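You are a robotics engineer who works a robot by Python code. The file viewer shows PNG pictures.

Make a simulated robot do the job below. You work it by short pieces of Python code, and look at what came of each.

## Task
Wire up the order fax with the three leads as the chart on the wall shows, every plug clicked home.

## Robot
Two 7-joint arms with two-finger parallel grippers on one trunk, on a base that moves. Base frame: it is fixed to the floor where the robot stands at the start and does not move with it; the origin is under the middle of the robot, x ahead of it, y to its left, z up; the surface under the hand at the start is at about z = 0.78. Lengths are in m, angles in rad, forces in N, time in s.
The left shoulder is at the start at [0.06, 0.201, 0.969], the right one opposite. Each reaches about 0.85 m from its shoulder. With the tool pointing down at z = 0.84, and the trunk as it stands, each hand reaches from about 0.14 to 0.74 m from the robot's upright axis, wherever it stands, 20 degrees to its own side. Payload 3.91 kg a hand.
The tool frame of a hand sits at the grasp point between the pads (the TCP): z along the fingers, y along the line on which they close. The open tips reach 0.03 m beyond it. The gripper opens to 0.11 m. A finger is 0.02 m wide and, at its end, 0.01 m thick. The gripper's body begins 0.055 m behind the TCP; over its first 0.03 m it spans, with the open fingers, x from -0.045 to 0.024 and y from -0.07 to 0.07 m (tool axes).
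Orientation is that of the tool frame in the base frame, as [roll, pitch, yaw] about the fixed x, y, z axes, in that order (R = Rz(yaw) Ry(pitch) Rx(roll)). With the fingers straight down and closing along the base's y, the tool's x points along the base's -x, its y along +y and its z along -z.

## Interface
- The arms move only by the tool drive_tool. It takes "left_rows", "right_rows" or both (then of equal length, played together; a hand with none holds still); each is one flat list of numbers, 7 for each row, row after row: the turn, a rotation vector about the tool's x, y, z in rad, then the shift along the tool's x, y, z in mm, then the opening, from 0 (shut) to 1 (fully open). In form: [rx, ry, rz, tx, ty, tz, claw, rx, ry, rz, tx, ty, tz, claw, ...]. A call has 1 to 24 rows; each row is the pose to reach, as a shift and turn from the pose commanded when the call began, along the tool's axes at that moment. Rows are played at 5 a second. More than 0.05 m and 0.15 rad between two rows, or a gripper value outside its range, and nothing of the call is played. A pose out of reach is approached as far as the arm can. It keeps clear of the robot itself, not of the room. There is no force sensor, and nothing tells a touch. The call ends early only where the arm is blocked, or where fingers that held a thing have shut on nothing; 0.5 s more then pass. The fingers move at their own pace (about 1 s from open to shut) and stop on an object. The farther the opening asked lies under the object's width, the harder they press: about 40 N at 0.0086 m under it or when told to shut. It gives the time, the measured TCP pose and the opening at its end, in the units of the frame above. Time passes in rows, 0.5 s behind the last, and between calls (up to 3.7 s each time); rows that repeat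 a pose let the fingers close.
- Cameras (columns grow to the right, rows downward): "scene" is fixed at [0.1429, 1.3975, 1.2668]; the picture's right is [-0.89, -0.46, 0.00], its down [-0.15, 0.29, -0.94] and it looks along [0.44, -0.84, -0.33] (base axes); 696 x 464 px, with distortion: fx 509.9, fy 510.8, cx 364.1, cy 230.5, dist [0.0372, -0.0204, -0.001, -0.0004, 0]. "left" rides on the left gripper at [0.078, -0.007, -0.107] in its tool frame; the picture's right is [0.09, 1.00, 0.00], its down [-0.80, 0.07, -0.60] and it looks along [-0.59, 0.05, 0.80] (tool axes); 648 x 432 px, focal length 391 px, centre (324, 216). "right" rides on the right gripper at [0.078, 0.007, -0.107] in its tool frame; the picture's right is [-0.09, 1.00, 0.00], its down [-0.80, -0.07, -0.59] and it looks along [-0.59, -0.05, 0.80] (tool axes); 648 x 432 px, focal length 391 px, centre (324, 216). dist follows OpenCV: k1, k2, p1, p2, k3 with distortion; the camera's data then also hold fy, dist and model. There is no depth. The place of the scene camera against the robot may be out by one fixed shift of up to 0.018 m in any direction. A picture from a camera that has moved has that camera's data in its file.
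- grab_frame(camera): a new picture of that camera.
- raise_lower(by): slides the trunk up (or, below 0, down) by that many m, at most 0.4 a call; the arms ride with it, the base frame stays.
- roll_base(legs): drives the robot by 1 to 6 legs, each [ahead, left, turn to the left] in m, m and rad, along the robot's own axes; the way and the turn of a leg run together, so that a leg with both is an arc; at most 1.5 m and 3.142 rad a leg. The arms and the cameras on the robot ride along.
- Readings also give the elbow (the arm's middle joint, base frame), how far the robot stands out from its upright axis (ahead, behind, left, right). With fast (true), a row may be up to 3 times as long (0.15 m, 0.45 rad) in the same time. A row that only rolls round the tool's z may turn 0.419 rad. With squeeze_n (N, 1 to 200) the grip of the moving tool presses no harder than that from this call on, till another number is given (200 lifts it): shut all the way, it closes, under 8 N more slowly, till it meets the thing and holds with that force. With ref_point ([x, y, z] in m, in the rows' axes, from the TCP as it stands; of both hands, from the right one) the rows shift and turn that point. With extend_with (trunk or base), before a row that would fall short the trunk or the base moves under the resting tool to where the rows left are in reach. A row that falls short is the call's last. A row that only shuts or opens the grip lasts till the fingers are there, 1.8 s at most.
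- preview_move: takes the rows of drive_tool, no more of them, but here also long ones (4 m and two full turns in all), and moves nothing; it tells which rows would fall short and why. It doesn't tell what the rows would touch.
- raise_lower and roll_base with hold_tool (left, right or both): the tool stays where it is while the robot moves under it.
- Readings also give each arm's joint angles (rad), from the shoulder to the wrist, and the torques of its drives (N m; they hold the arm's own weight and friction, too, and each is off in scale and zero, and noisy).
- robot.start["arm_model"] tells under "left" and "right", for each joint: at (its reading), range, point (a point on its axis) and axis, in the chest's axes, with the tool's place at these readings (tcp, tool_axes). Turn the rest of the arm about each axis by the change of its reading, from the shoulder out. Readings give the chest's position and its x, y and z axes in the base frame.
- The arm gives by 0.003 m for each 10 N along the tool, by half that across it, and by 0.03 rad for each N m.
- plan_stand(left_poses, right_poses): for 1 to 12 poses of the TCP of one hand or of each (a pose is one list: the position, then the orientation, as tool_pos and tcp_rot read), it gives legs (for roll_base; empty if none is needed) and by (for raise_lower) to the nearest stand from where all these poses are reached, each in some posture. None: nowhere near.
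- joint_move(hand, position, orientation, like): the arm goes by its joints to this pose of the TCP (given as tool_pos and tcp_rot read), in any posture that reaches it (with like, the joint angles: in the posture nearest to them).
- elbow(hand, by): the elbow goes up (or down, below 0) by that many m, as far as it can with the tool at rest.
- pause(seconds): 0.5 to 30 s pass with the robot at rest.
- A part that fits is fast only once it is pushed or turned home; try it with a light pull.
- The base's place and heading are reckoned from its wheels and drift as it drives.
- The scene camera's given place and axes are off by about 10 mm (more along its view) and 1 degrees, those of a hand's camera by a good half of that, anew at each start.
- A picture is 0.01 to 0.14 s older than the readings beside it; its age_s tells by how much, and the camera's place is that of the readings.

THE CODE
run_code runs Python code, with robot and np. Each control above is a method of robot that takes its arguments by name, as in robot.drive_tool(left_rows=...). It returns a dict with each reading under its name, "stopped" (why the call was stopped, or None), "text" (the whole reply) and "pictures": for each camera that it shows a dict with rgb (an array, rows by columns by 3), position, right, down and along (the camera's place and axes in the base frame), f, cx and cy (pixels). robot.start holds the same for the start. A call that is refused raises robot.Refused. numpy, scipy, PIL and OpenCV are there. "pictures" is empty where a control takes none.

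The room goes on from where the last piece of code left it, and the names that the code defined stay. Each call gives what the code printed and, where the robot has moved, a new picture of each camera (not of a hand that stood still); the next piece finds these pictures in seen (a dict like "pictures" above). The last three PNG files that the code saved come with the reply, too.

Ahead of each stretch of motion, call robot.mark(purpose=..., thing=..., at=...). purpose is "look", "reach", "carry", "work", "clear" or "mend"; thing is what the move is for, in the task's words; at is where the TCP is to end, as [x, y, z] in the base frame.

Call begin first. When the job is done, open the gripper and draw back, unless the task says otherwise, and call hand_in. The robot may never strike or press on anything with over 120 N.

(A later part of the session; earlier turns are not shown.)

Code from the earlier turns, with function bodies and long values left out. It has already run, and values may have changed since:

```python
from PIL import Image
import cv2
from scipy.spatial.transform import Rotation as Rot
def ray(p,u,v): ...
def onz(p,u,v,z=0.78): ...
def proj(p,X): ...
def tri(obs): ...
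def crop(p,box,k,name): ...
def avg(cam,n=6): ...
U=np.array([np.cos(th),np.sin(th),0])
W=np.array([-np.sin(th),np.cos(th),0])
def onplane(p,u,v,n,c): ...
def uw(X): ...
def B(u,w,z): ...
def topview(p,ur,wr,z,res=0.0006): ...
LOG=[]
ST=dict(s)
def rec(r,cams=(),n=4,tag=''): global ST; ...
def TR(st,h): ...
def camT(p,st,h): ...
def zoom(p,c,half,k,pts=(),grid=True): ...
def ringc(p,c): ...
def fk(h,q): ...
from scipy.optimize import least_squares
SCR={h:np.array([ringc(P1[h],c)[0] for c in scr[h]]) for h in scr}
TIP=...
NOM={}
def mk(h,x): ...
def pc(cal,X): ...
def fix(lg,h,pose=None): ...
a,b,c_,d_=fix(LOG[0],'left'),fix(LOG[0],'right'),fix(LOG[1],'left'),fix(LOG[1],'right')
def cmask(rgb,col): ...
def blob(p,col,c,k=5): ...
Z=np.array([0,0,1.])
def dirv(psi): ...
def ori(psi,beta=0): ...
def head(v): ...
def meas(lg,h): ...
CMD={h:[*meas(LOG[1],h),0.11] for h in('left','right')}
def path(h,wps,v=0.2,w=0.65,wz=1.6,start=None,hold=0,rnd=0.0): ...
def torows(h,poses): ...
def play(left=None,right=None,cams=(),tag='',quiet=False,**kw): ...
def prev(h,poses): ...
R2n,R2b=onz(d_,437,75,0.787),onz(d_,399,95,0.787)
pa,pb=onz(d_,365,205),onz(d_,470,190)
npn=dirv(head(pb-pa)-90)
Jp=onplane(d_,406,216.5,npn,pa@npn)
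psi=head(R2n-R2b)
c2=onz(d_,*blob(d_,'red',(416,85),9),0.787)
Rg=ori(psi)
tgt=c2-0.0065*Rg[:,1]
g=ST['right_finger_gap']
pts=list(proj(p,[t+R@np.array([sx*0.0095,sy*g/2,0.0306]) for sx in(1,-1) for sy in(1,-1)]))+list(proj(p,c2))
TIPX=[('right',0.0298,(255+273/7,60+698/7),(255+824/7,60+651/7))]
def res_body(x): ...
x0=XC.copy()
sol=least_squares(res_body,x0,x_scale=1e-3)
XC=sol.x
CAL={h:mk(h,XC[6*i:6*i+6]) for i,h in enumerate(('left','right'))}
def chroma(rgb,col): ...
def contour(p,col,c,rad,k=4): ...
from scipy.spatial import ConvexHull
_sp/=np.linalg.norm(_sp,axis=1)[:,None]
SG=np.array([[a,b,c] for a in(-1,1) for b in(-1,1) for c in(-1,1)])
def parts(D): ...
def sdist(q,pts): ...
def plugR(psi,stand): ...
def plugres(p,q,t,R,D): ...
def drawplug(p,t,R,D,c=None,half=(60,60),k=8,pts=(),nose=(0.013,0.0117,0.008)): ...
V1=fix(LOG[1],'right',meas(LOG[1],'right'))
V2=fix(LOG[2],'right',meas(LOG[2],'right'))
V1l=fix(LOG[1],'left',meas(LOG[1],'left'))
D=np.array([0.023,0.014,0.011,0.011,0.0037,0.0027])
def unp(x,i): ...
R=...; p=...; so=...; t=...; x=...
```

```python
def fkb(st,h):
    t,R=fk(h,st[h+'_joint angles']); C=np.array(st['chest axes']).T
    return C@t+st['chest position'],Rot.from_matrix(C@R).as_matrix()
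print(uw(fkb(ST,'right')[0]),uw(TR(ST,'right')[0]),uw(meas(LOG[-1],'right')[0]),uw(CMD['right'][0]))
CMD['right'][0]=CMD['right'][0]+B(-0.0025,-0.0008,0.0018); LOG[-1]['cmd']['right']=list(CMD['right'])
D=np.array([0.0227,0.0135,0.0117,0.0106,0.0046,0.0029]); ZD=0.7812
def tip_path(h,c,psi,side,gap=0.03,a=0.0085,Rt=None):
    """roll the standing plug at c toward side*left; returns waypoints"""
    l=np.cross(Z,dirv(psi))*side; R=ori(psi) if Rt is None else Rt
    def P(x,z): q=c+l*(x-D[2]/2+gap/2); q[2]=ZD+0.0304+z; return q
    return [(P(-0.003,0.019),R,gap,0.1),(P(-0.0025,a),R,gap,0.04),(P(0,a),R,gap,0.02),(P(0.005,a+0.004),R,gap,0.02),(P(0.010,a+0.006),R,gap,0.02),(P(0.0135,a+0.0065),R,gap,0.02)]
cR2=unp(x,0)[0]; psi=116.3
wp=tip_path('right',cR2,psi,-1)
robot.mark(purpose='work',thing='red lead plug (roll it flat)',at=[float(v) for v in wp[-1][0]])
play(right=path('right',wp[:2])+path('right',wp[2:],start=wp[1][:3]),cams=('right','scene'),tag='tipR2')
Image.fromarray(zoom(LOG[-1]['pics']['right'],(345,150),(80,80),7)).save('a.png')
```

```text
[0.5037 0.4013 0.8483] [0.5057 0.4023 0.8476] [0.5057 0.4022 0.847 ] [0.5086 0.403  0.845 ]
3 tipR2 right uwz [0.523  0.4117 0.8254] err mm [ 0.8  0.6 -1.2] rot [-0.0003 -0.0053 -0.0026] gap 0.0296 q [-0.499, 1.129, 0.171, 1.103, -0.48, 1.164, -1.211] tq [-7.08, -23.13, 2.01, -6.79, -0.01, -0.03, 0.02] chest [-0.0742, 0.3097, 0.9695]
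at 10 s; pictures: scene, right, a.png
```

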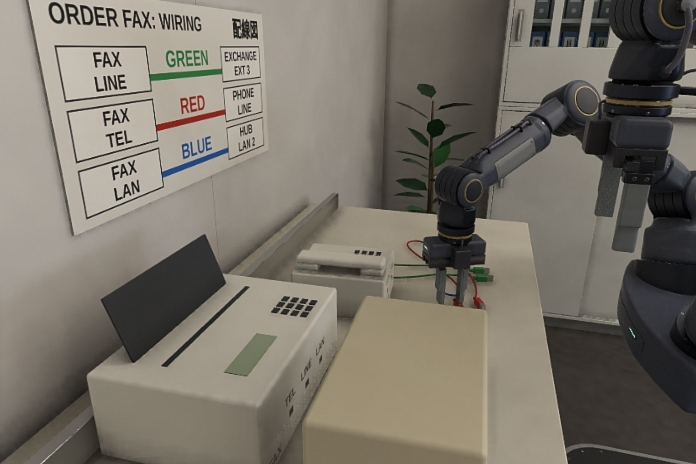

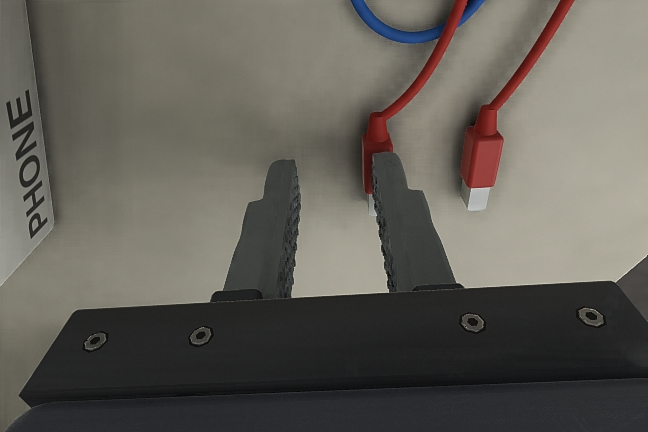

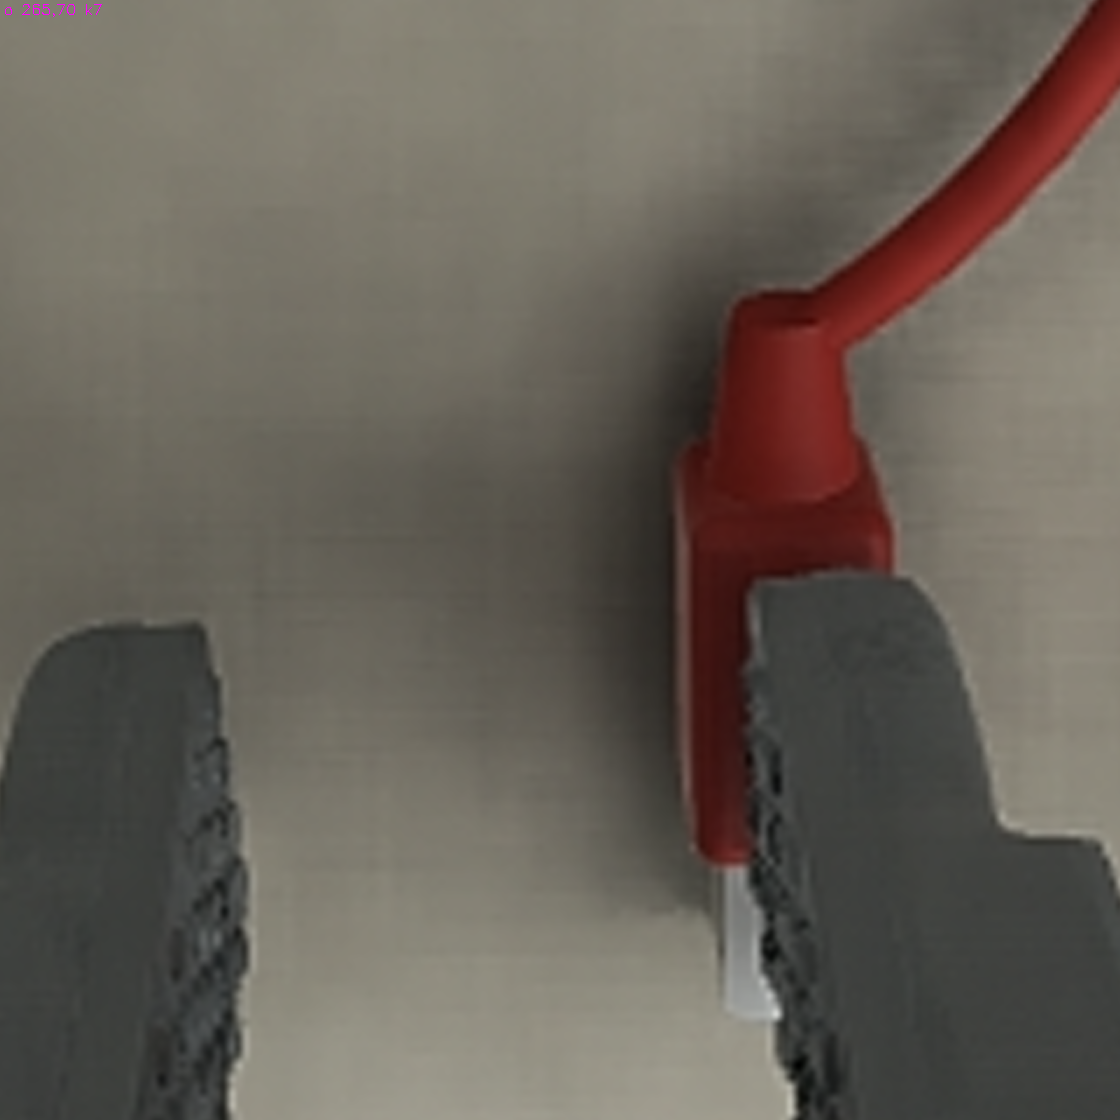

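```python
def fitplug(p,col,u,w,psi,stand=True,z=None,freez=False,roll=False,mask=None,rad=65,thrs=(12,6,3,1.5,1.0)):
    zc=(ZD if z is None else z)+(D[1] if stand else D[2])/2
    def un(x): return B(x[0],x[1],zc+(x[3] if freez else 0)),plugR(x[2],stand)@Rot.from_rotvec([x[4] if roll else 0,0,0]).as_matrix()
    x=np.array([u,w,psi,0,0.])
    for thr in thrs:
        t,R=un(x); q=contour(p,col,proj(p,t)[0],rad)
        if mask is not None: q=q[mask(q)]
        q=q[np.abs(plugres(p,q,t,R,D))<thr]
        so=least_squares(lambda x:np.r_[plugres(p,q,*un(x),D),x[3]*1,x[4]*0.1],x,x_scale=[1e-3,1e-3,1,1e-3,0.02],loss='soft_l1',f_scale=0.4); x=so.x
    t,R=un(x); print(col,'uwz',uw(t),'psi %.1f roll %.1f rms %.2f n %d'%(x[2],np.degrees(x[4]),np.std(so.fun),len(q)))
    return t,R,x[2]
def fingermask(h,g,m=2.5):
    hs=[pc(CAL[h],[[a*(0.0096+0.03*(0.0304-z)),sy*(g/2+e),z] for a in(1,-1) for e in(0,0.0115) for z in(0.0304,-0.03)]) for sy in(-1,1)]
    return lambda q:(sdist(q,hs[0])>m)&(sdist(q,hs[1])>m)
for nm,pose in(('meas',lambda i:meas(LOG[i],'right')),('cmd',lambda i:LOG[i]['cmd']['right'][:2]),('fk',lambda i:fkb(LOG[i]['st'],'right'))):
    print(nm,uw(pose(2)[0]),uw(pose(3)[0]))
    for i in(2,3):
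        V=fix(LOG[i],'right',pose(i))
        fitplug(V,'red',0.4665,0.3837,116); fitplug(V,'red',0.4665,0.3837,116,freez=True)
        t,R,_=fitplug(V,'red',0.5019+0.005*(i-2),0.4011+0.002*(i-2),116,mask=fingermask('right',0.03),roll=True)
Image.fromarray(drawplug(V,t,R,D)).save('a.png')
```

```text
meas [0.5057 0.4022 0.847 ] [0.523  0.4117 0.8254]
red uwz [0.4663 0.3838 0.788 ] psi 115.9 roll 0.0 rms 0.21 n 236
red uwz [0.4662 0.3839 0.7876] psi 115.9 roll 0.0 rms 0.21 n 236
red uwz [0.5018 0.4013 0.788 ] psi 116.3 roll -0.7 rms 0.21 n 227
red uwz [0.4687 0.3843 0.788 ] psi 116.3 roll 0.0 rms 0.22 n 248
red uwz [0.4669 0.3854 0.785 ] psi 116.0 roll 0.0 rms 0.22 n 260
red uwz [0.5072 0.4032 0.788 ] psi 116.1 roll 0.7 rms 0.26 n 163
cmd [0.5061 0.4022 0.8468] [0.5222 0.4111 0.8266]
red uwz [0.4668 0.3838 0.788 ] psi 115.9 roll 0.0 rms 0.23 n 237
red uwz [0.4666 0.384  0.7874] psi 115.9 roll 0.0 rms 0.21 n 236
red uwz [0.5022 0.4012 0.788 ] psi 116.3 roll -0.7 rms 0.21 n 227
red uwz [0.4672 0.3841 0.788 ] psi 115.9 roll 0.0 rms 0.23 n 261
red uwz [0.4661 0.3847 0.7861] psi 115.8 roll 0.0 rms 0.22 n 260
red uwz [0.5062 0.4028 0.788 ] psi 115.8 roll 0.4 rms 0.26 n 166
fk [0.5037 0.4013 0.8483] [0.5206 0.4102 0.8283]
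red uwz [0.464  0.3833 0.788 ] psi 116.0 roll 0.0 rms 0.21 n 236
red uwz [0.4643 0.383  0.7889] psi 116.0 roll 0.0 rms 0.21 n 236
red uwz [0.4997 0.4009 0.788 ] psi 116.4 roll -0.9 rms 0.21 n 227
red uwz [0.4647 0.3839 0.788 ] psi 116.0 roll 0.0 rms 0.21 n 260
red uwz [0.4646 0.384  0.7878] psi 116.0 roll 0.0 rms 0.22 n 260
red uwz [0.5042 0.4027 0.788 ] psi 115.7 roll -0.0 rms 0.24 n 166
at 10 s; pictures: a.png
```

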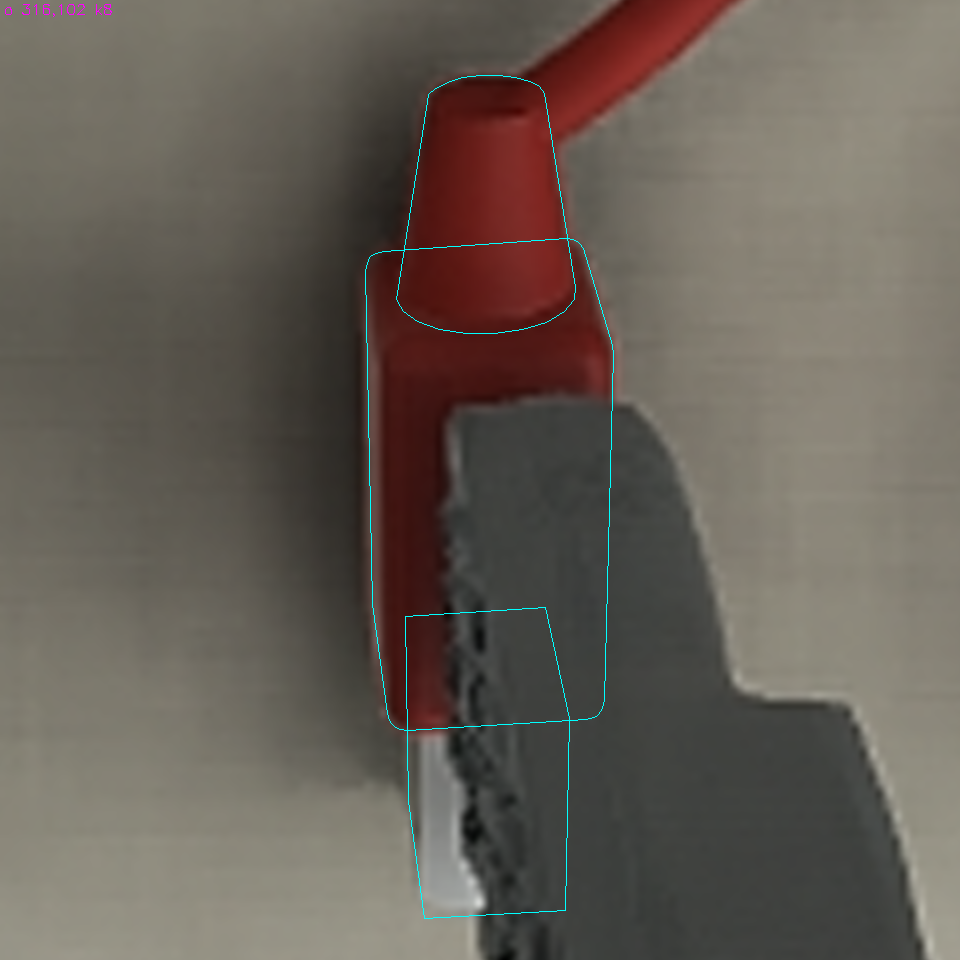

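```python
ZD=0.780
def view(h,i=-1): return fix(LOG[i],h,LOG[i]['cmd'][h][:2])
cR2,RR2,psi=fitplug(view('right'),'red',0.506,0.403,116,mask=fingermask('right',0.03))
def rollm(psi,a): return Rot.from_rotvec(dirv(psi)*np.radians(a)).as_matrix()
PG=np.array([0.0243,0,0.0304+0.0018-D[1]/2])   # plug centre in giver's tool frame
PT=np.array([-0.004,0,0.0245])                 # plug centre in taker's tool frame
def hand_poses(c,psi,beta,a=45):
    RG=rollm(psi,a)@ori(psi); RT=rollm(psi,a-90)@ori(psi,beta)
    return (c-RG@PG,RG),(c-RT@PT,RT)
Rg=ori(psi); pg=cR2-Rg@PG; print(uw(pg))
for beta in(30,5):
    (tG,RG),(tT,RT)=hand_poses(B(0.54,0.36,0.85),0,beta)
    l0=tuple(CMD['left'])
    print(beta,robot.preview_move(right_rows=torows('right',[(pg,Rg,0.02),(tG,RG,0.008),(tG,RG,0.008),(tG,RG,0.008),(tG,RG,0.03)]),left_rows=torows('left',[l0,l0,(tT-0.05*RT[:,2],RT,0.03),(tT,RT,0.03),(tT,RT,0.013)]))['text'])
print(uw(CMD['left'][0]),[uw(fkb(l['st'],'left')[0]) for l in LOG[1:]],[uw(TR(l['st'],'left')[0]) for l in LOG[1:]])
```

```text
red uwz [0.5059 0.4032 0.7868] psi 115.8 roll 0.0 rms 0.24 n 167
[0.4953 0.4251 0.8122]
30 every row is in reach
5 every row is in reach
[0.3322 0.7259 1.1041] [array([0.3284, 0.7233, 1.1055]), array([0.3284, 0.7235, 1.1061]), array([0.3285, 0.7236, 1.106 ])] [array([0.3322, 0.7253, 1.1048]), array([0.3323, 0.7249, 1.105 ]), array([0.3324, 0.7249, 1.1049])]
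at 10 s; pictures: scene
```

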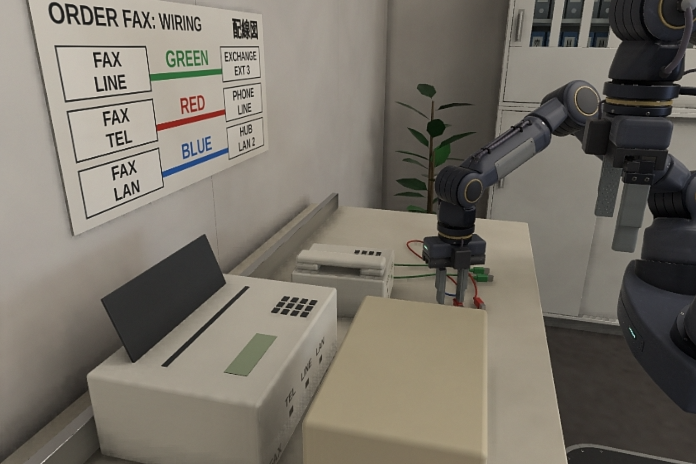

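```python
fl=lambda v:[float(a) for a in v]
robot.mark(purpose='reach',thing='red lead plug',at=fl(pg))
pa=pg.copy(); pa[2]=CMD['right'][0][2]+0.002
ps=path('right',[(pa,Rg,0.024,0.06),(pg,Rg,0.024,0.04)])
play(right=ps+[(pg,Rg,0.0)],cams=('right',),tag='gripR2',squeeze_n=25)
V=view('right'); t,R,_=fitplug(V,'red',0.506,0.403,116,mask=fingermask('right',0.008),freez=True,roll=True)
print(Rg.T@(t-pg),PG)
Image.fromarray(drawplug(V,t,R,D,half=(70,70),k=7)).save('a.png')
```

```text
4 gripR2 right uwz [0.4945 0.4261 0.8118] err mm [-0.8  1.  -0.4] rot [ 0.0014 -0.0033  0.0023] gap 0.0069 q [-0.539, 1.122, 0.162, 1.196, -0.483, 1.094, -1.126] tq [-6.44, -20.65, 2.24, -5.93, 0.03, -0.09, 0.1] chest [-0.0744, 0.3097, 0.9695]
red uwz [0.5063 0.4026 0.7872] psi 116.4 roll -0.5 rms 0.17 n 272
[ 0.0251 -0.0002  0.025 ] [0.0243 0.     0.0255]
at 13 s; pictures: scene, right, a.png
```

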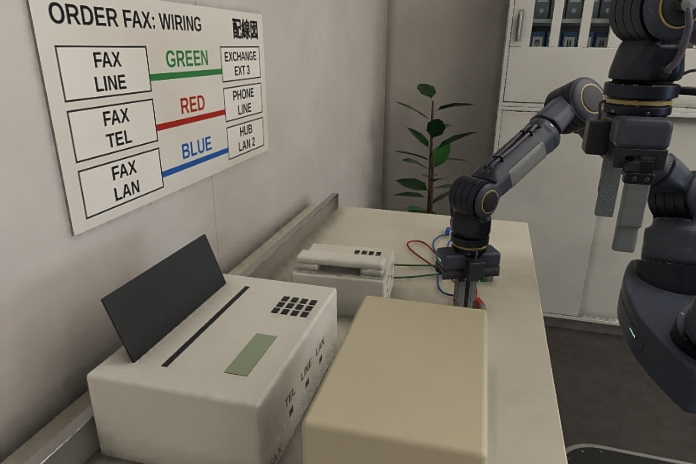

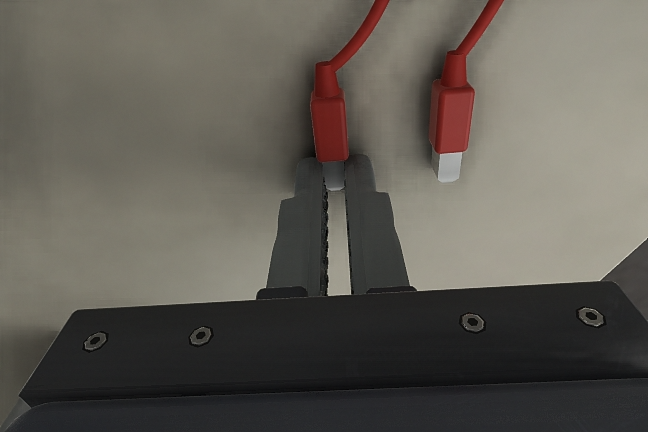

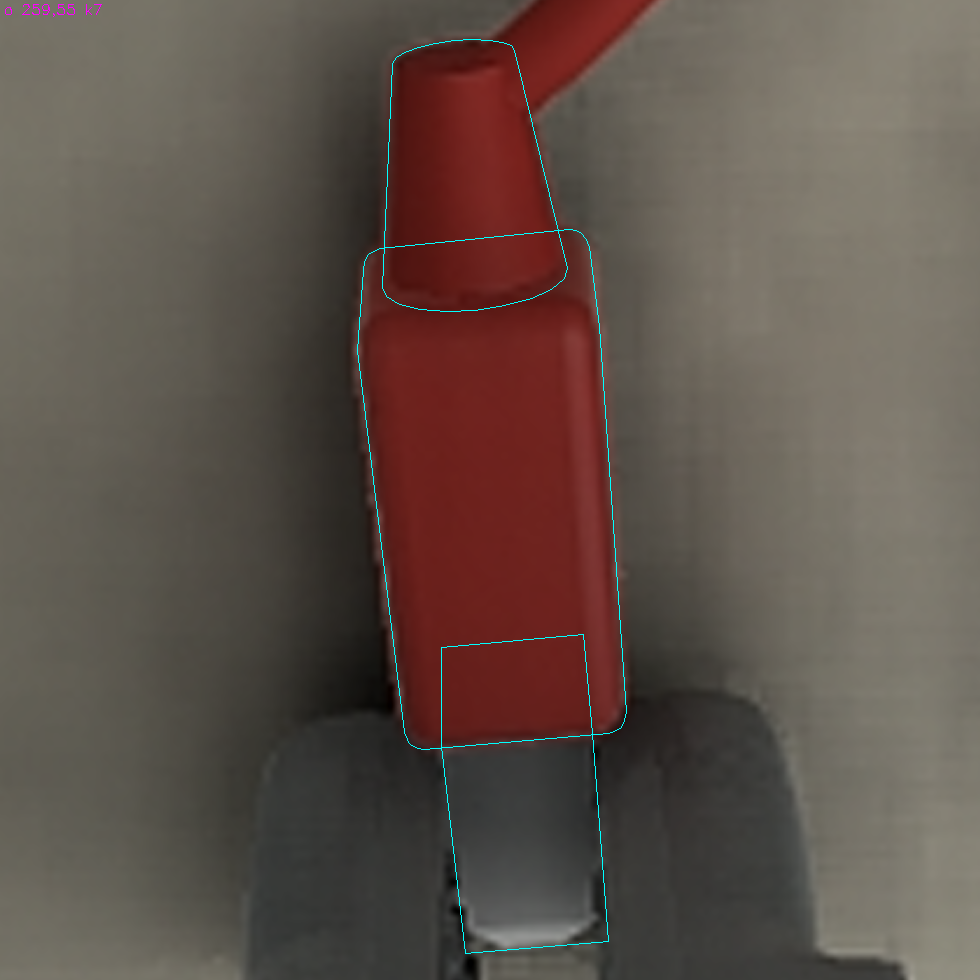

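```python
CMD['left'][0]=B(0.3321,0.7251,1.1048)
PG=np.array([0.0251,0,0.0252])
cH=B(0.54,0.36,0.85)
(tG,RG),(tT,RT)=hand_poses(cH,0,30)
def gw(c,psi,a,g=0.0): R=rollm(psi,a)@ori(psi); return (c-R@PG,R,g)
pr=path('right',[gw(B(0.512,0.398,0.812),104,0),gw(B(0.53,0.38,0.84),52,20),gw(cH,0,45)],w=0.7)
pl=path('left',[(tT-0.11*RT[:,2],RT,0.034),(tT-0.04*RT[:,2],RT,0.034,0.07)],v=0.13)
print(len(pr),len(pl))
robot.mark(purpose='carry',thing='red lead plug (pass to left hand)',at=fl(tG))
play(left=pl,right=pr,cams=('left','right','scene'),tag='preHO')
```

```text
18 21
5 preHO left uwz [0.5028 0.3976 0.8873] err mm [-1.5 -0.5 -0.8] rot [-0.003  -0.0024  0.0002] gap 0.0336 q [0.26, 0.497, 0.344, 2.053, 1.351, 0.209, -1.157] tq [-5.2, -13.79, 1.93, -4.33, 0.22, 0.45, 0.0] chest [-0.0732, 0.3095, 0.9691]
5 preHO right uwz [0.5654 0.3416 0.8658] err mm [ 0.3 -0.6 -2. ] rot [-0.0021 -0.0019  0.0046] gap 0.0069 q [-0.077, 0.93, 0.195, 1.318, 0.367, 0.86, -0.059] tq [-6.64, -20.92, 3.11, -6.1, 0.57, 0.21, 0.03] chest [-0.0732, 0.3095, 0.9691]
at 18 s; pictures: scene, right, left
```

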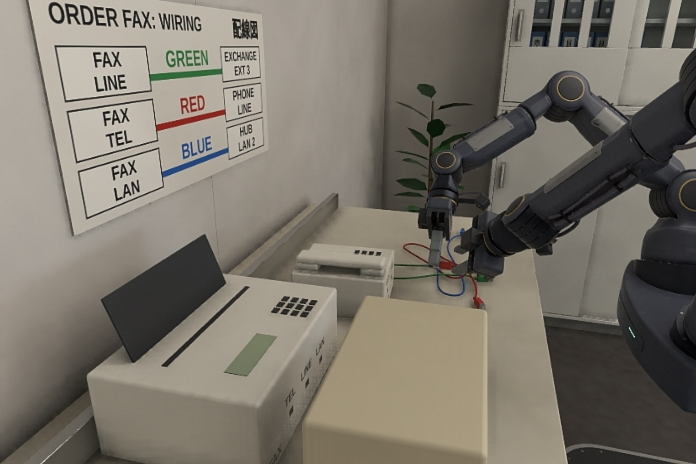

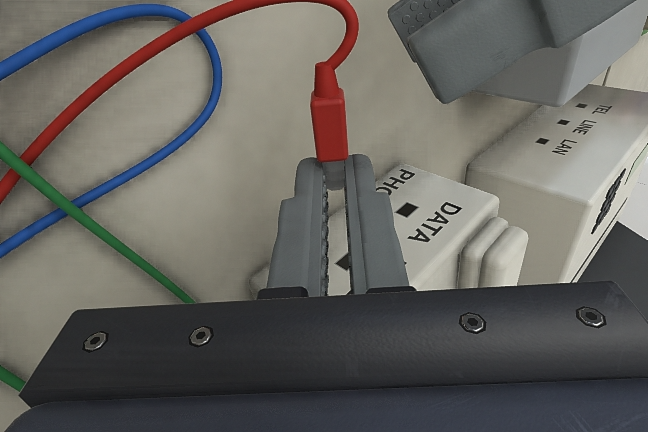

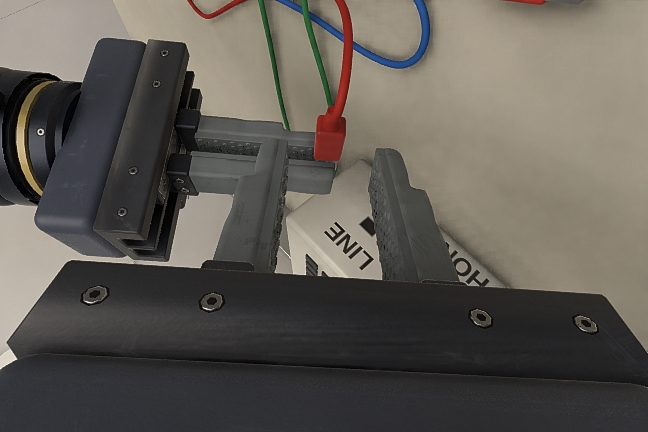

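```python
VL,VR=view('left'),view('right')
def Tw(h,X,i=-1): t,R=LOG[i]['cmd'][h][:2]; return np.atleast_2d(X)@R.T+t
RPG=np.array([[-1,0,0],[0,0,-1],[0,-1,0]],float)  # plug axes in giver tool frame
RP=RG@RPG
sx,sz,y1,y2,tz,hw,dg=XC[12:19]
pts=list(proj(VL,Tw('right',[[sx,y,sz] for y in(-y2,-y1,y1,y2)])))+list(proj(VL,Tw('right',[[hw,b*0.0042,tz] for b in(-1,1)])))+list(pc(CAL['left'],[[a*hw,b*(0.0169+dg),tz] for b in(-1,1) for a in (1,-1)]))
Image.fromarray(drawplug(VL,cH,RP,D,c=(255,135),half=(145,95),k=5,pts=pts)).save('a.png')
pts=list(proj(VR,Tw('left',[[a*hw,b*(0.0169+dg),tz] for b in(-1,1) for a in (1,-1)])))
Image.fromarray(drawplug(VR,cH,RP,D,c=(385,100),half=(100,100),k=6,pts=pts)).save('b.png')
Image.fromarray(zoom(VR,(560,140),(88,70),7)).save('c.png')
```

```text
at 18 s; pictures: a.png, b.png, c.png
```

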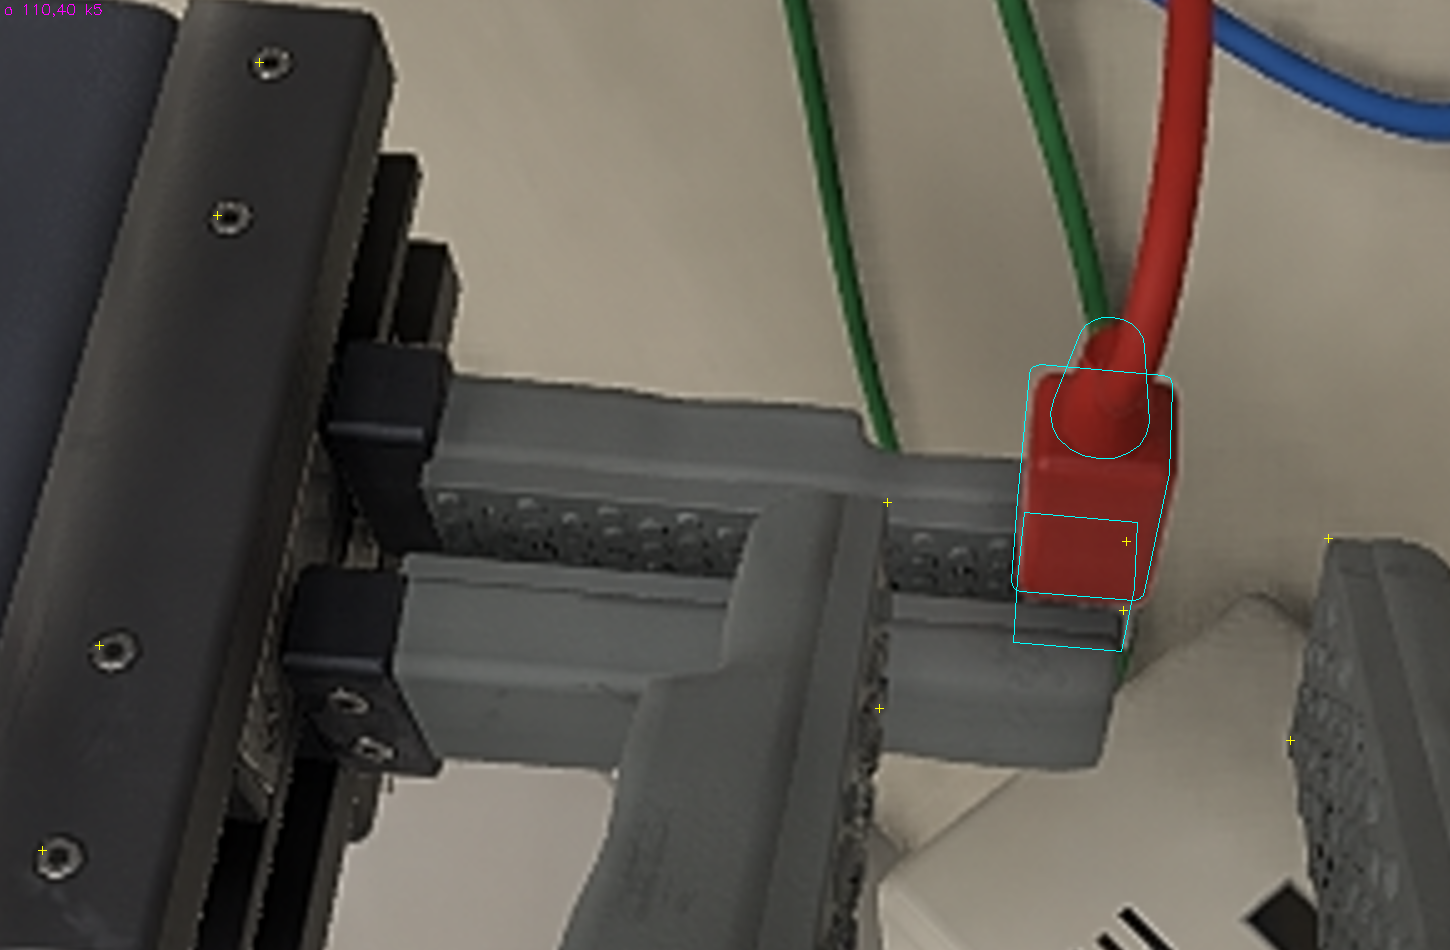

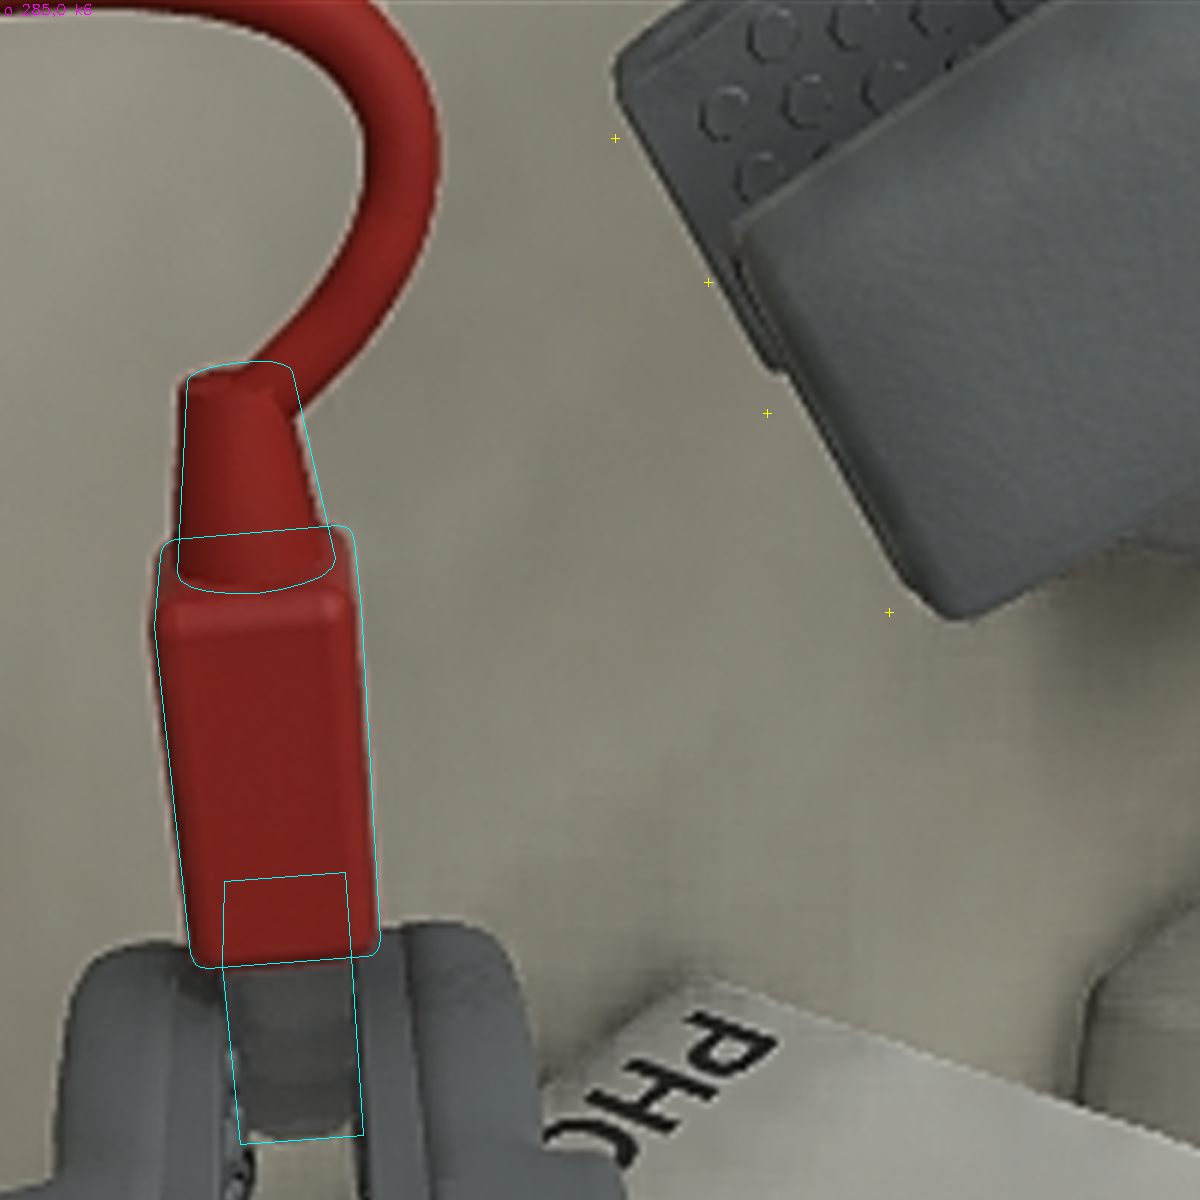

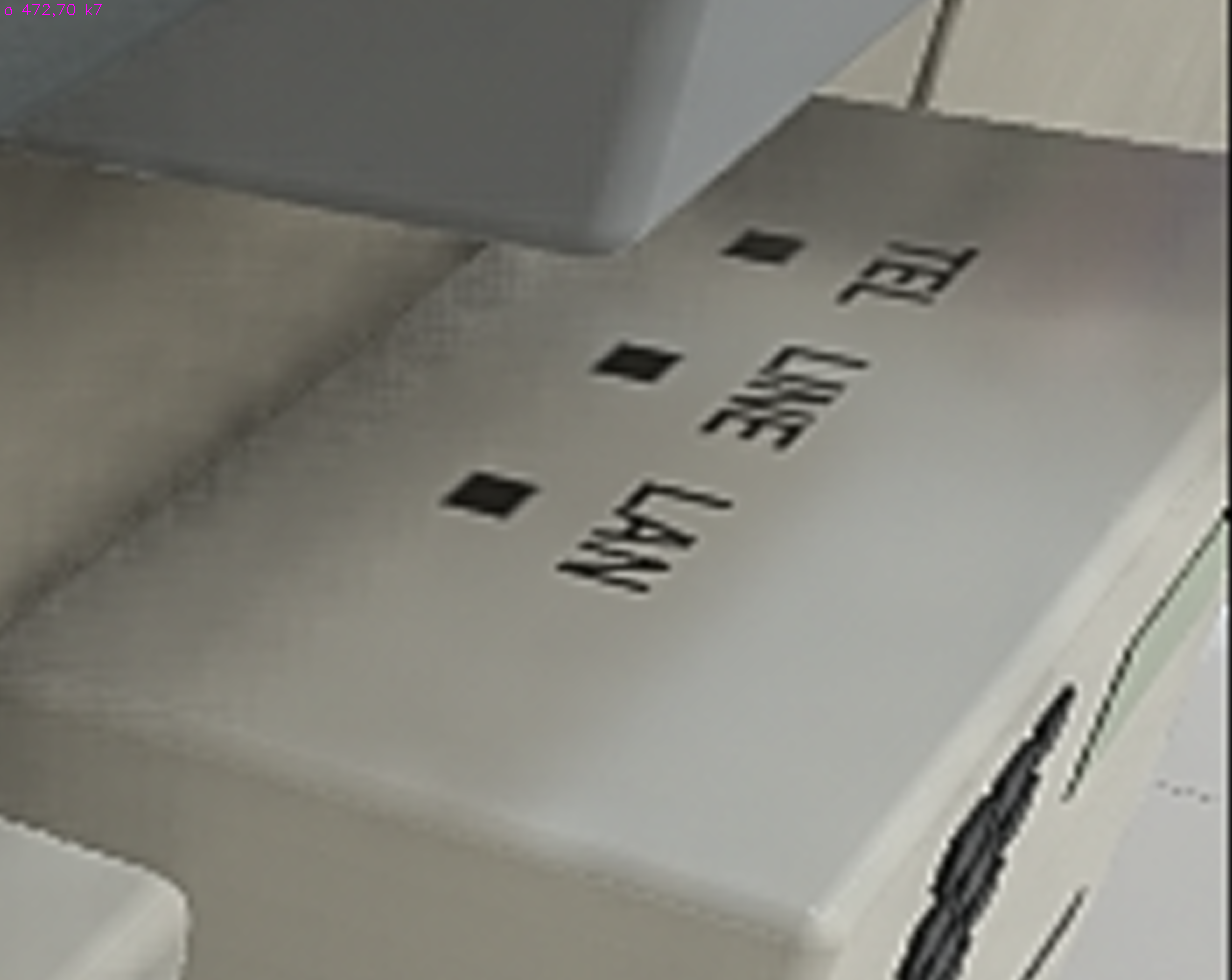

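```python
obsS=np.array([(164.0,52.6),(156.0,83.6),(132.8,170.2),(121.8,211.6)]); obsT=np.array([(386.2,14.2),(413,62)])
def f(d):
    V=dict(VL); V['position']=VL['position']+d
    return np.r_[(proj(V,Tw('right',[[sx,y,sz] for y in(-y2,-y1,y1,y2)]))-obsS).ravel(),0.5*(proj(VR,Tw('left',[[a*hw,(0.0169+dg),tz] for a in (1,-1)])+d)-obsT).ravel()]
so=least_squares(f,np.zeros(3),x_scale=1e-3); print(uw(so.x)*1000,so.fun)
CMD['left'][0]=CMD['left'][0]+so.x; LOG[-1]['cmd']['left']=list(CMD['left'])
def fit6(views,col,t0,R0,thrs=(5,2.5,1.3,1.0),pri=(0.003,0.06)):
    un=lambda x:(t0+x[:3],R0@Rot.from_rotvec(x[3:]).as_matrix()); x=np.zeros(6)
    for thr in thrs:
        t,R=un(x); Q=[]
        for p,mask in views:
            q=contour(p,col,proj(p,t)[0],70)
            if mask is not None: q=q[mask(q)]
            Q.append((p,q[np.abs(plugres(p,q,t,R,D))<thr]))
        so=least_squares(lambda x:np.concatenate([plugres(p,q,*un(x),D) for p,q in Q]+[x[:3]/pri[0],x[3:]/pri[1]]),x,x_scale=[1e-3]*3+[0.02]*3,loss='soft_l1',f_scale=0.4); x=so.x
    print('fit6 d(plug axes) mm',np.round(1000*R0.T@x[:3],2),'rot deg',np.round(np.degrees(x[3:]),1),'rms %.2f'%np.std(so.fun),[len(q) for p,q in Q]); return un(x)
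tP,RPm=fit6([(view('left'),fingermask('left',0.0338)),(VR,None)],'red',cH,RP)
tT2=tP-RT@PT
robot.mark(purpose='reach',thing='red lead plug (take it from the right hand)',at=fl(tT2))
play(left=path('left',[(tT2,RT,0.026,0.05)])+[(tT2,RT,0.0)],cams=('left','right'),tag='HO',squeeze_n=60)
tP,RPm=fit6([(view('left'),fingermask('left',0.013))],'red',cH,RP)
Image.fromarray(np.hstack([drawplug(view(h),tP,RPm,D,half=(50,70),k=7) for h in('left','right')])).save('a.png')
```

```text
[-1.9954  0.0974  0.688 ] [-0.0385  1.9272 -0.2805  1.3114 -0.1835 -0.1206 -0.2058 -0.8872  1.5059
  1.3279  0.8654  0.7911]
fit6 d(plug axes) mm [ 0.23 -0.3   0.23] rot deg [-0.7  0.5  0.4] rms 0.23 [179, 300]
6 HO left uwz [0.525  0.3743 0.8629] err mm [ 0.5  0.6 -0.3] rot [-0.0042  0.0033 -0.0041] gap 0.0127 q [0.271, 0.644, 0.415, 1.977, 1.606, 0.12, -1.44] tq [-6.35, -15.4, 2.61, -4.1, 0.17, 0.65, 0.02] chest [-0.0727, 0.3109, 0.9695]
fit6 d(plug axes) mm [0.76 0.05 0.48] rot deg [-1.2  0.1  0.7] rms 0.21 [62]
at 20 s; pictures: scene, left, a.png
```

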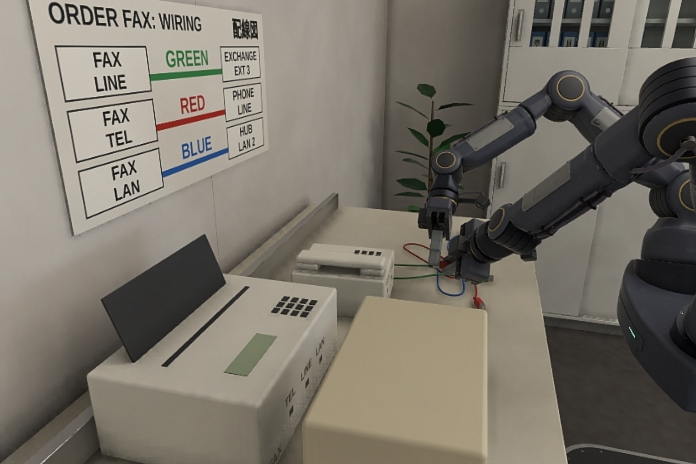

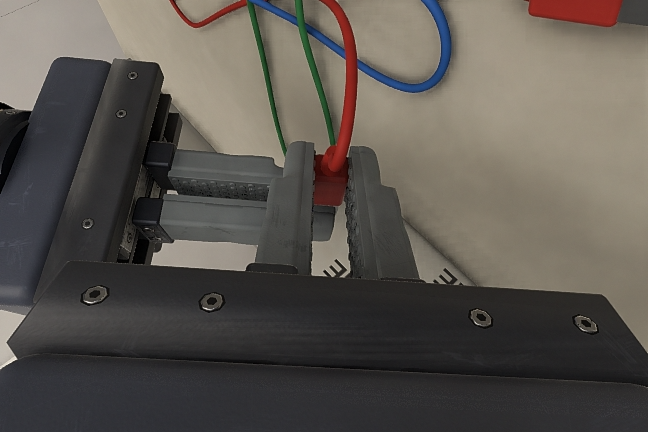

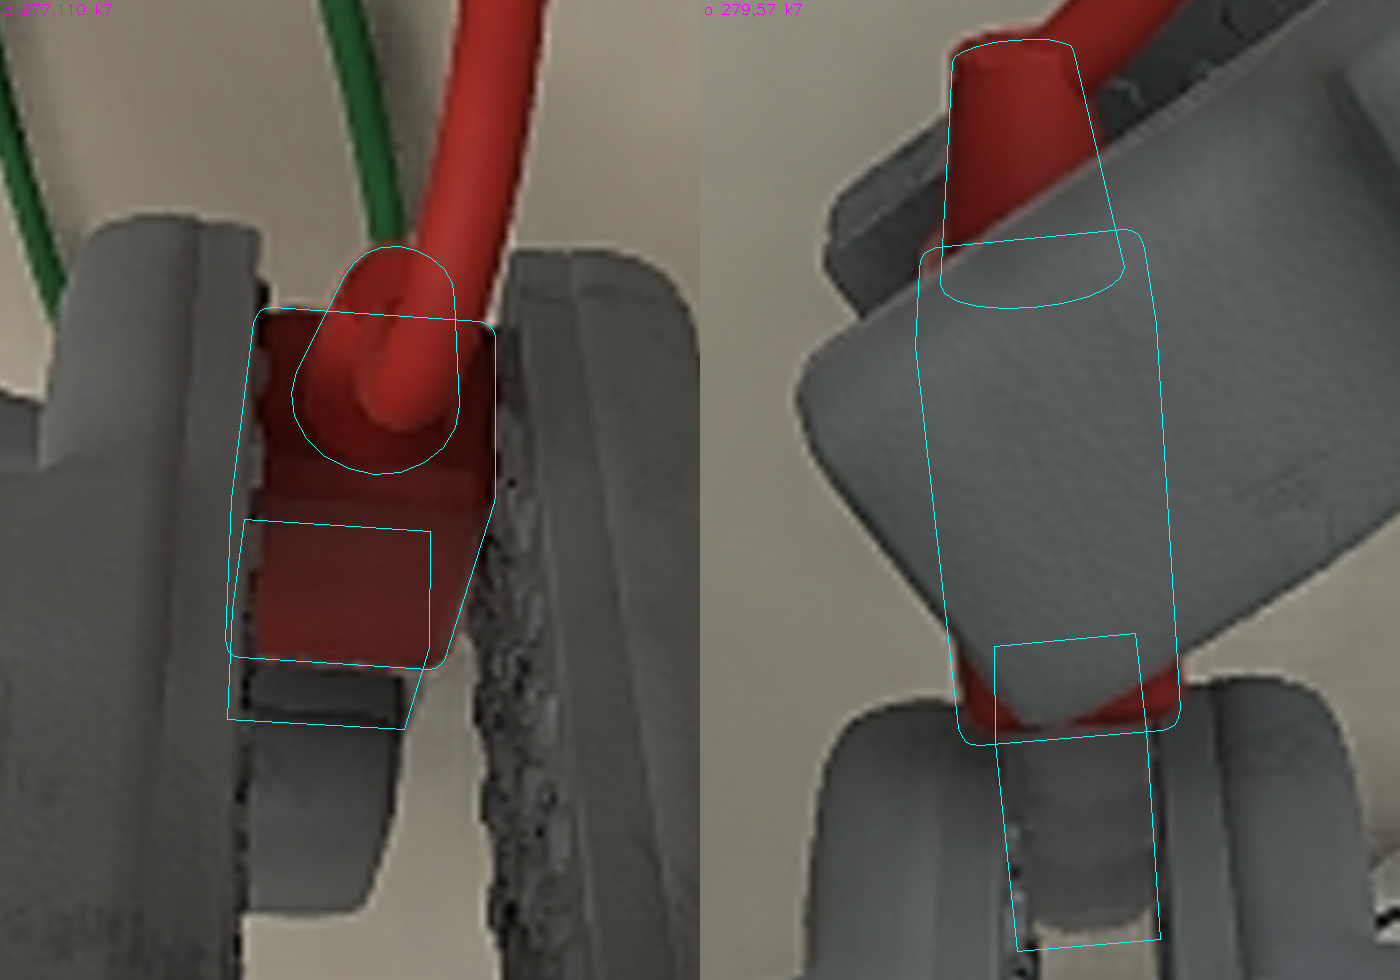

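```python
def tw(c,psi,beta,g=0.0,a=0,P=None): R=rollm(psi,a)@ori(psi,beta); return (c-R@(PT if P is None else P),R,g)
pr=[(tG,RG,0.028)]+path('right',[(tG+0.012*U-0.03*RG[:,2],RG,0.028,0.08),(B(0.585,0.20,0.875),RG,0.028)],start=(tG,RG,0.028))
pl=[tuple(CMD['left'])]*4+path('left',[tw(B(0.555,0.352,0.835),4,30)],w=0.55)
robot.mark(purpose='carry',thing='red lead plug to phone LINE',at=fl(tw(Jp-0.0115*npn,4,30)[0]))
play(left=pl,right=pr,cams=('left','right','scene'),tag='ph1')
VL=view('left'); tc,Rc_=CMD['left'][:2]
def RPT(beta): return ori(0,beta).T@plugR(0,False)
tP,RPm=fit6([(VL,fingermask('left',0.013))],'red',tc+Rc_@PT,Rc_@RPT(30))
Image.fromarray(drawplug(VL,tP,RPm,D,c=(420,190),half=(140,80),k=5,pts=proj(VL,Jp))).save('a.png')
Image.fromarray(drawplug(view('right'),tP,RPm,D,half=(100,100),k=5,pts=proj(view('right'),Jp))).save('b.png')
```

```text
7 ph1 left uwz [0.5387 0.3507 0.8526] err mm [-0.7 -0.2 -1.6] rot [ 0.0006 -0.0009 -0.0021] gap 0.0127 q [-1.161, 1.089, -1.079, 1.761, 0.784, 0.436, -0.101] tq [-5.3, -14.97, -2.9, -4.96, 0.07, -0.46, -0.01] chest [-0.072, 0.3102, 0.9677]
7 ph1 right uwz [0.5865 0.2012 0.8732] err mm [ 1.5  1.2 -1.8] rot [-0.0018 -0.0006  0.0037] gap 0.0278 q [0.154, 0.871, 0.175, 1.223, 0.34, 1.107, -0.211] tq [-6.95, -22.14, 3.13, -5.94, 0.63, 0.29, 0.08] chest [-0.072, 0.3102, 0.9677]
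fit6 d(plug axes) mm [ 1.11 -0.22 -0.83] rot deg [-1.2 -0.2 -0.8] rms 0.17 [64]
at 25 s; pictures: scene, right, left, a.png, b.png
```

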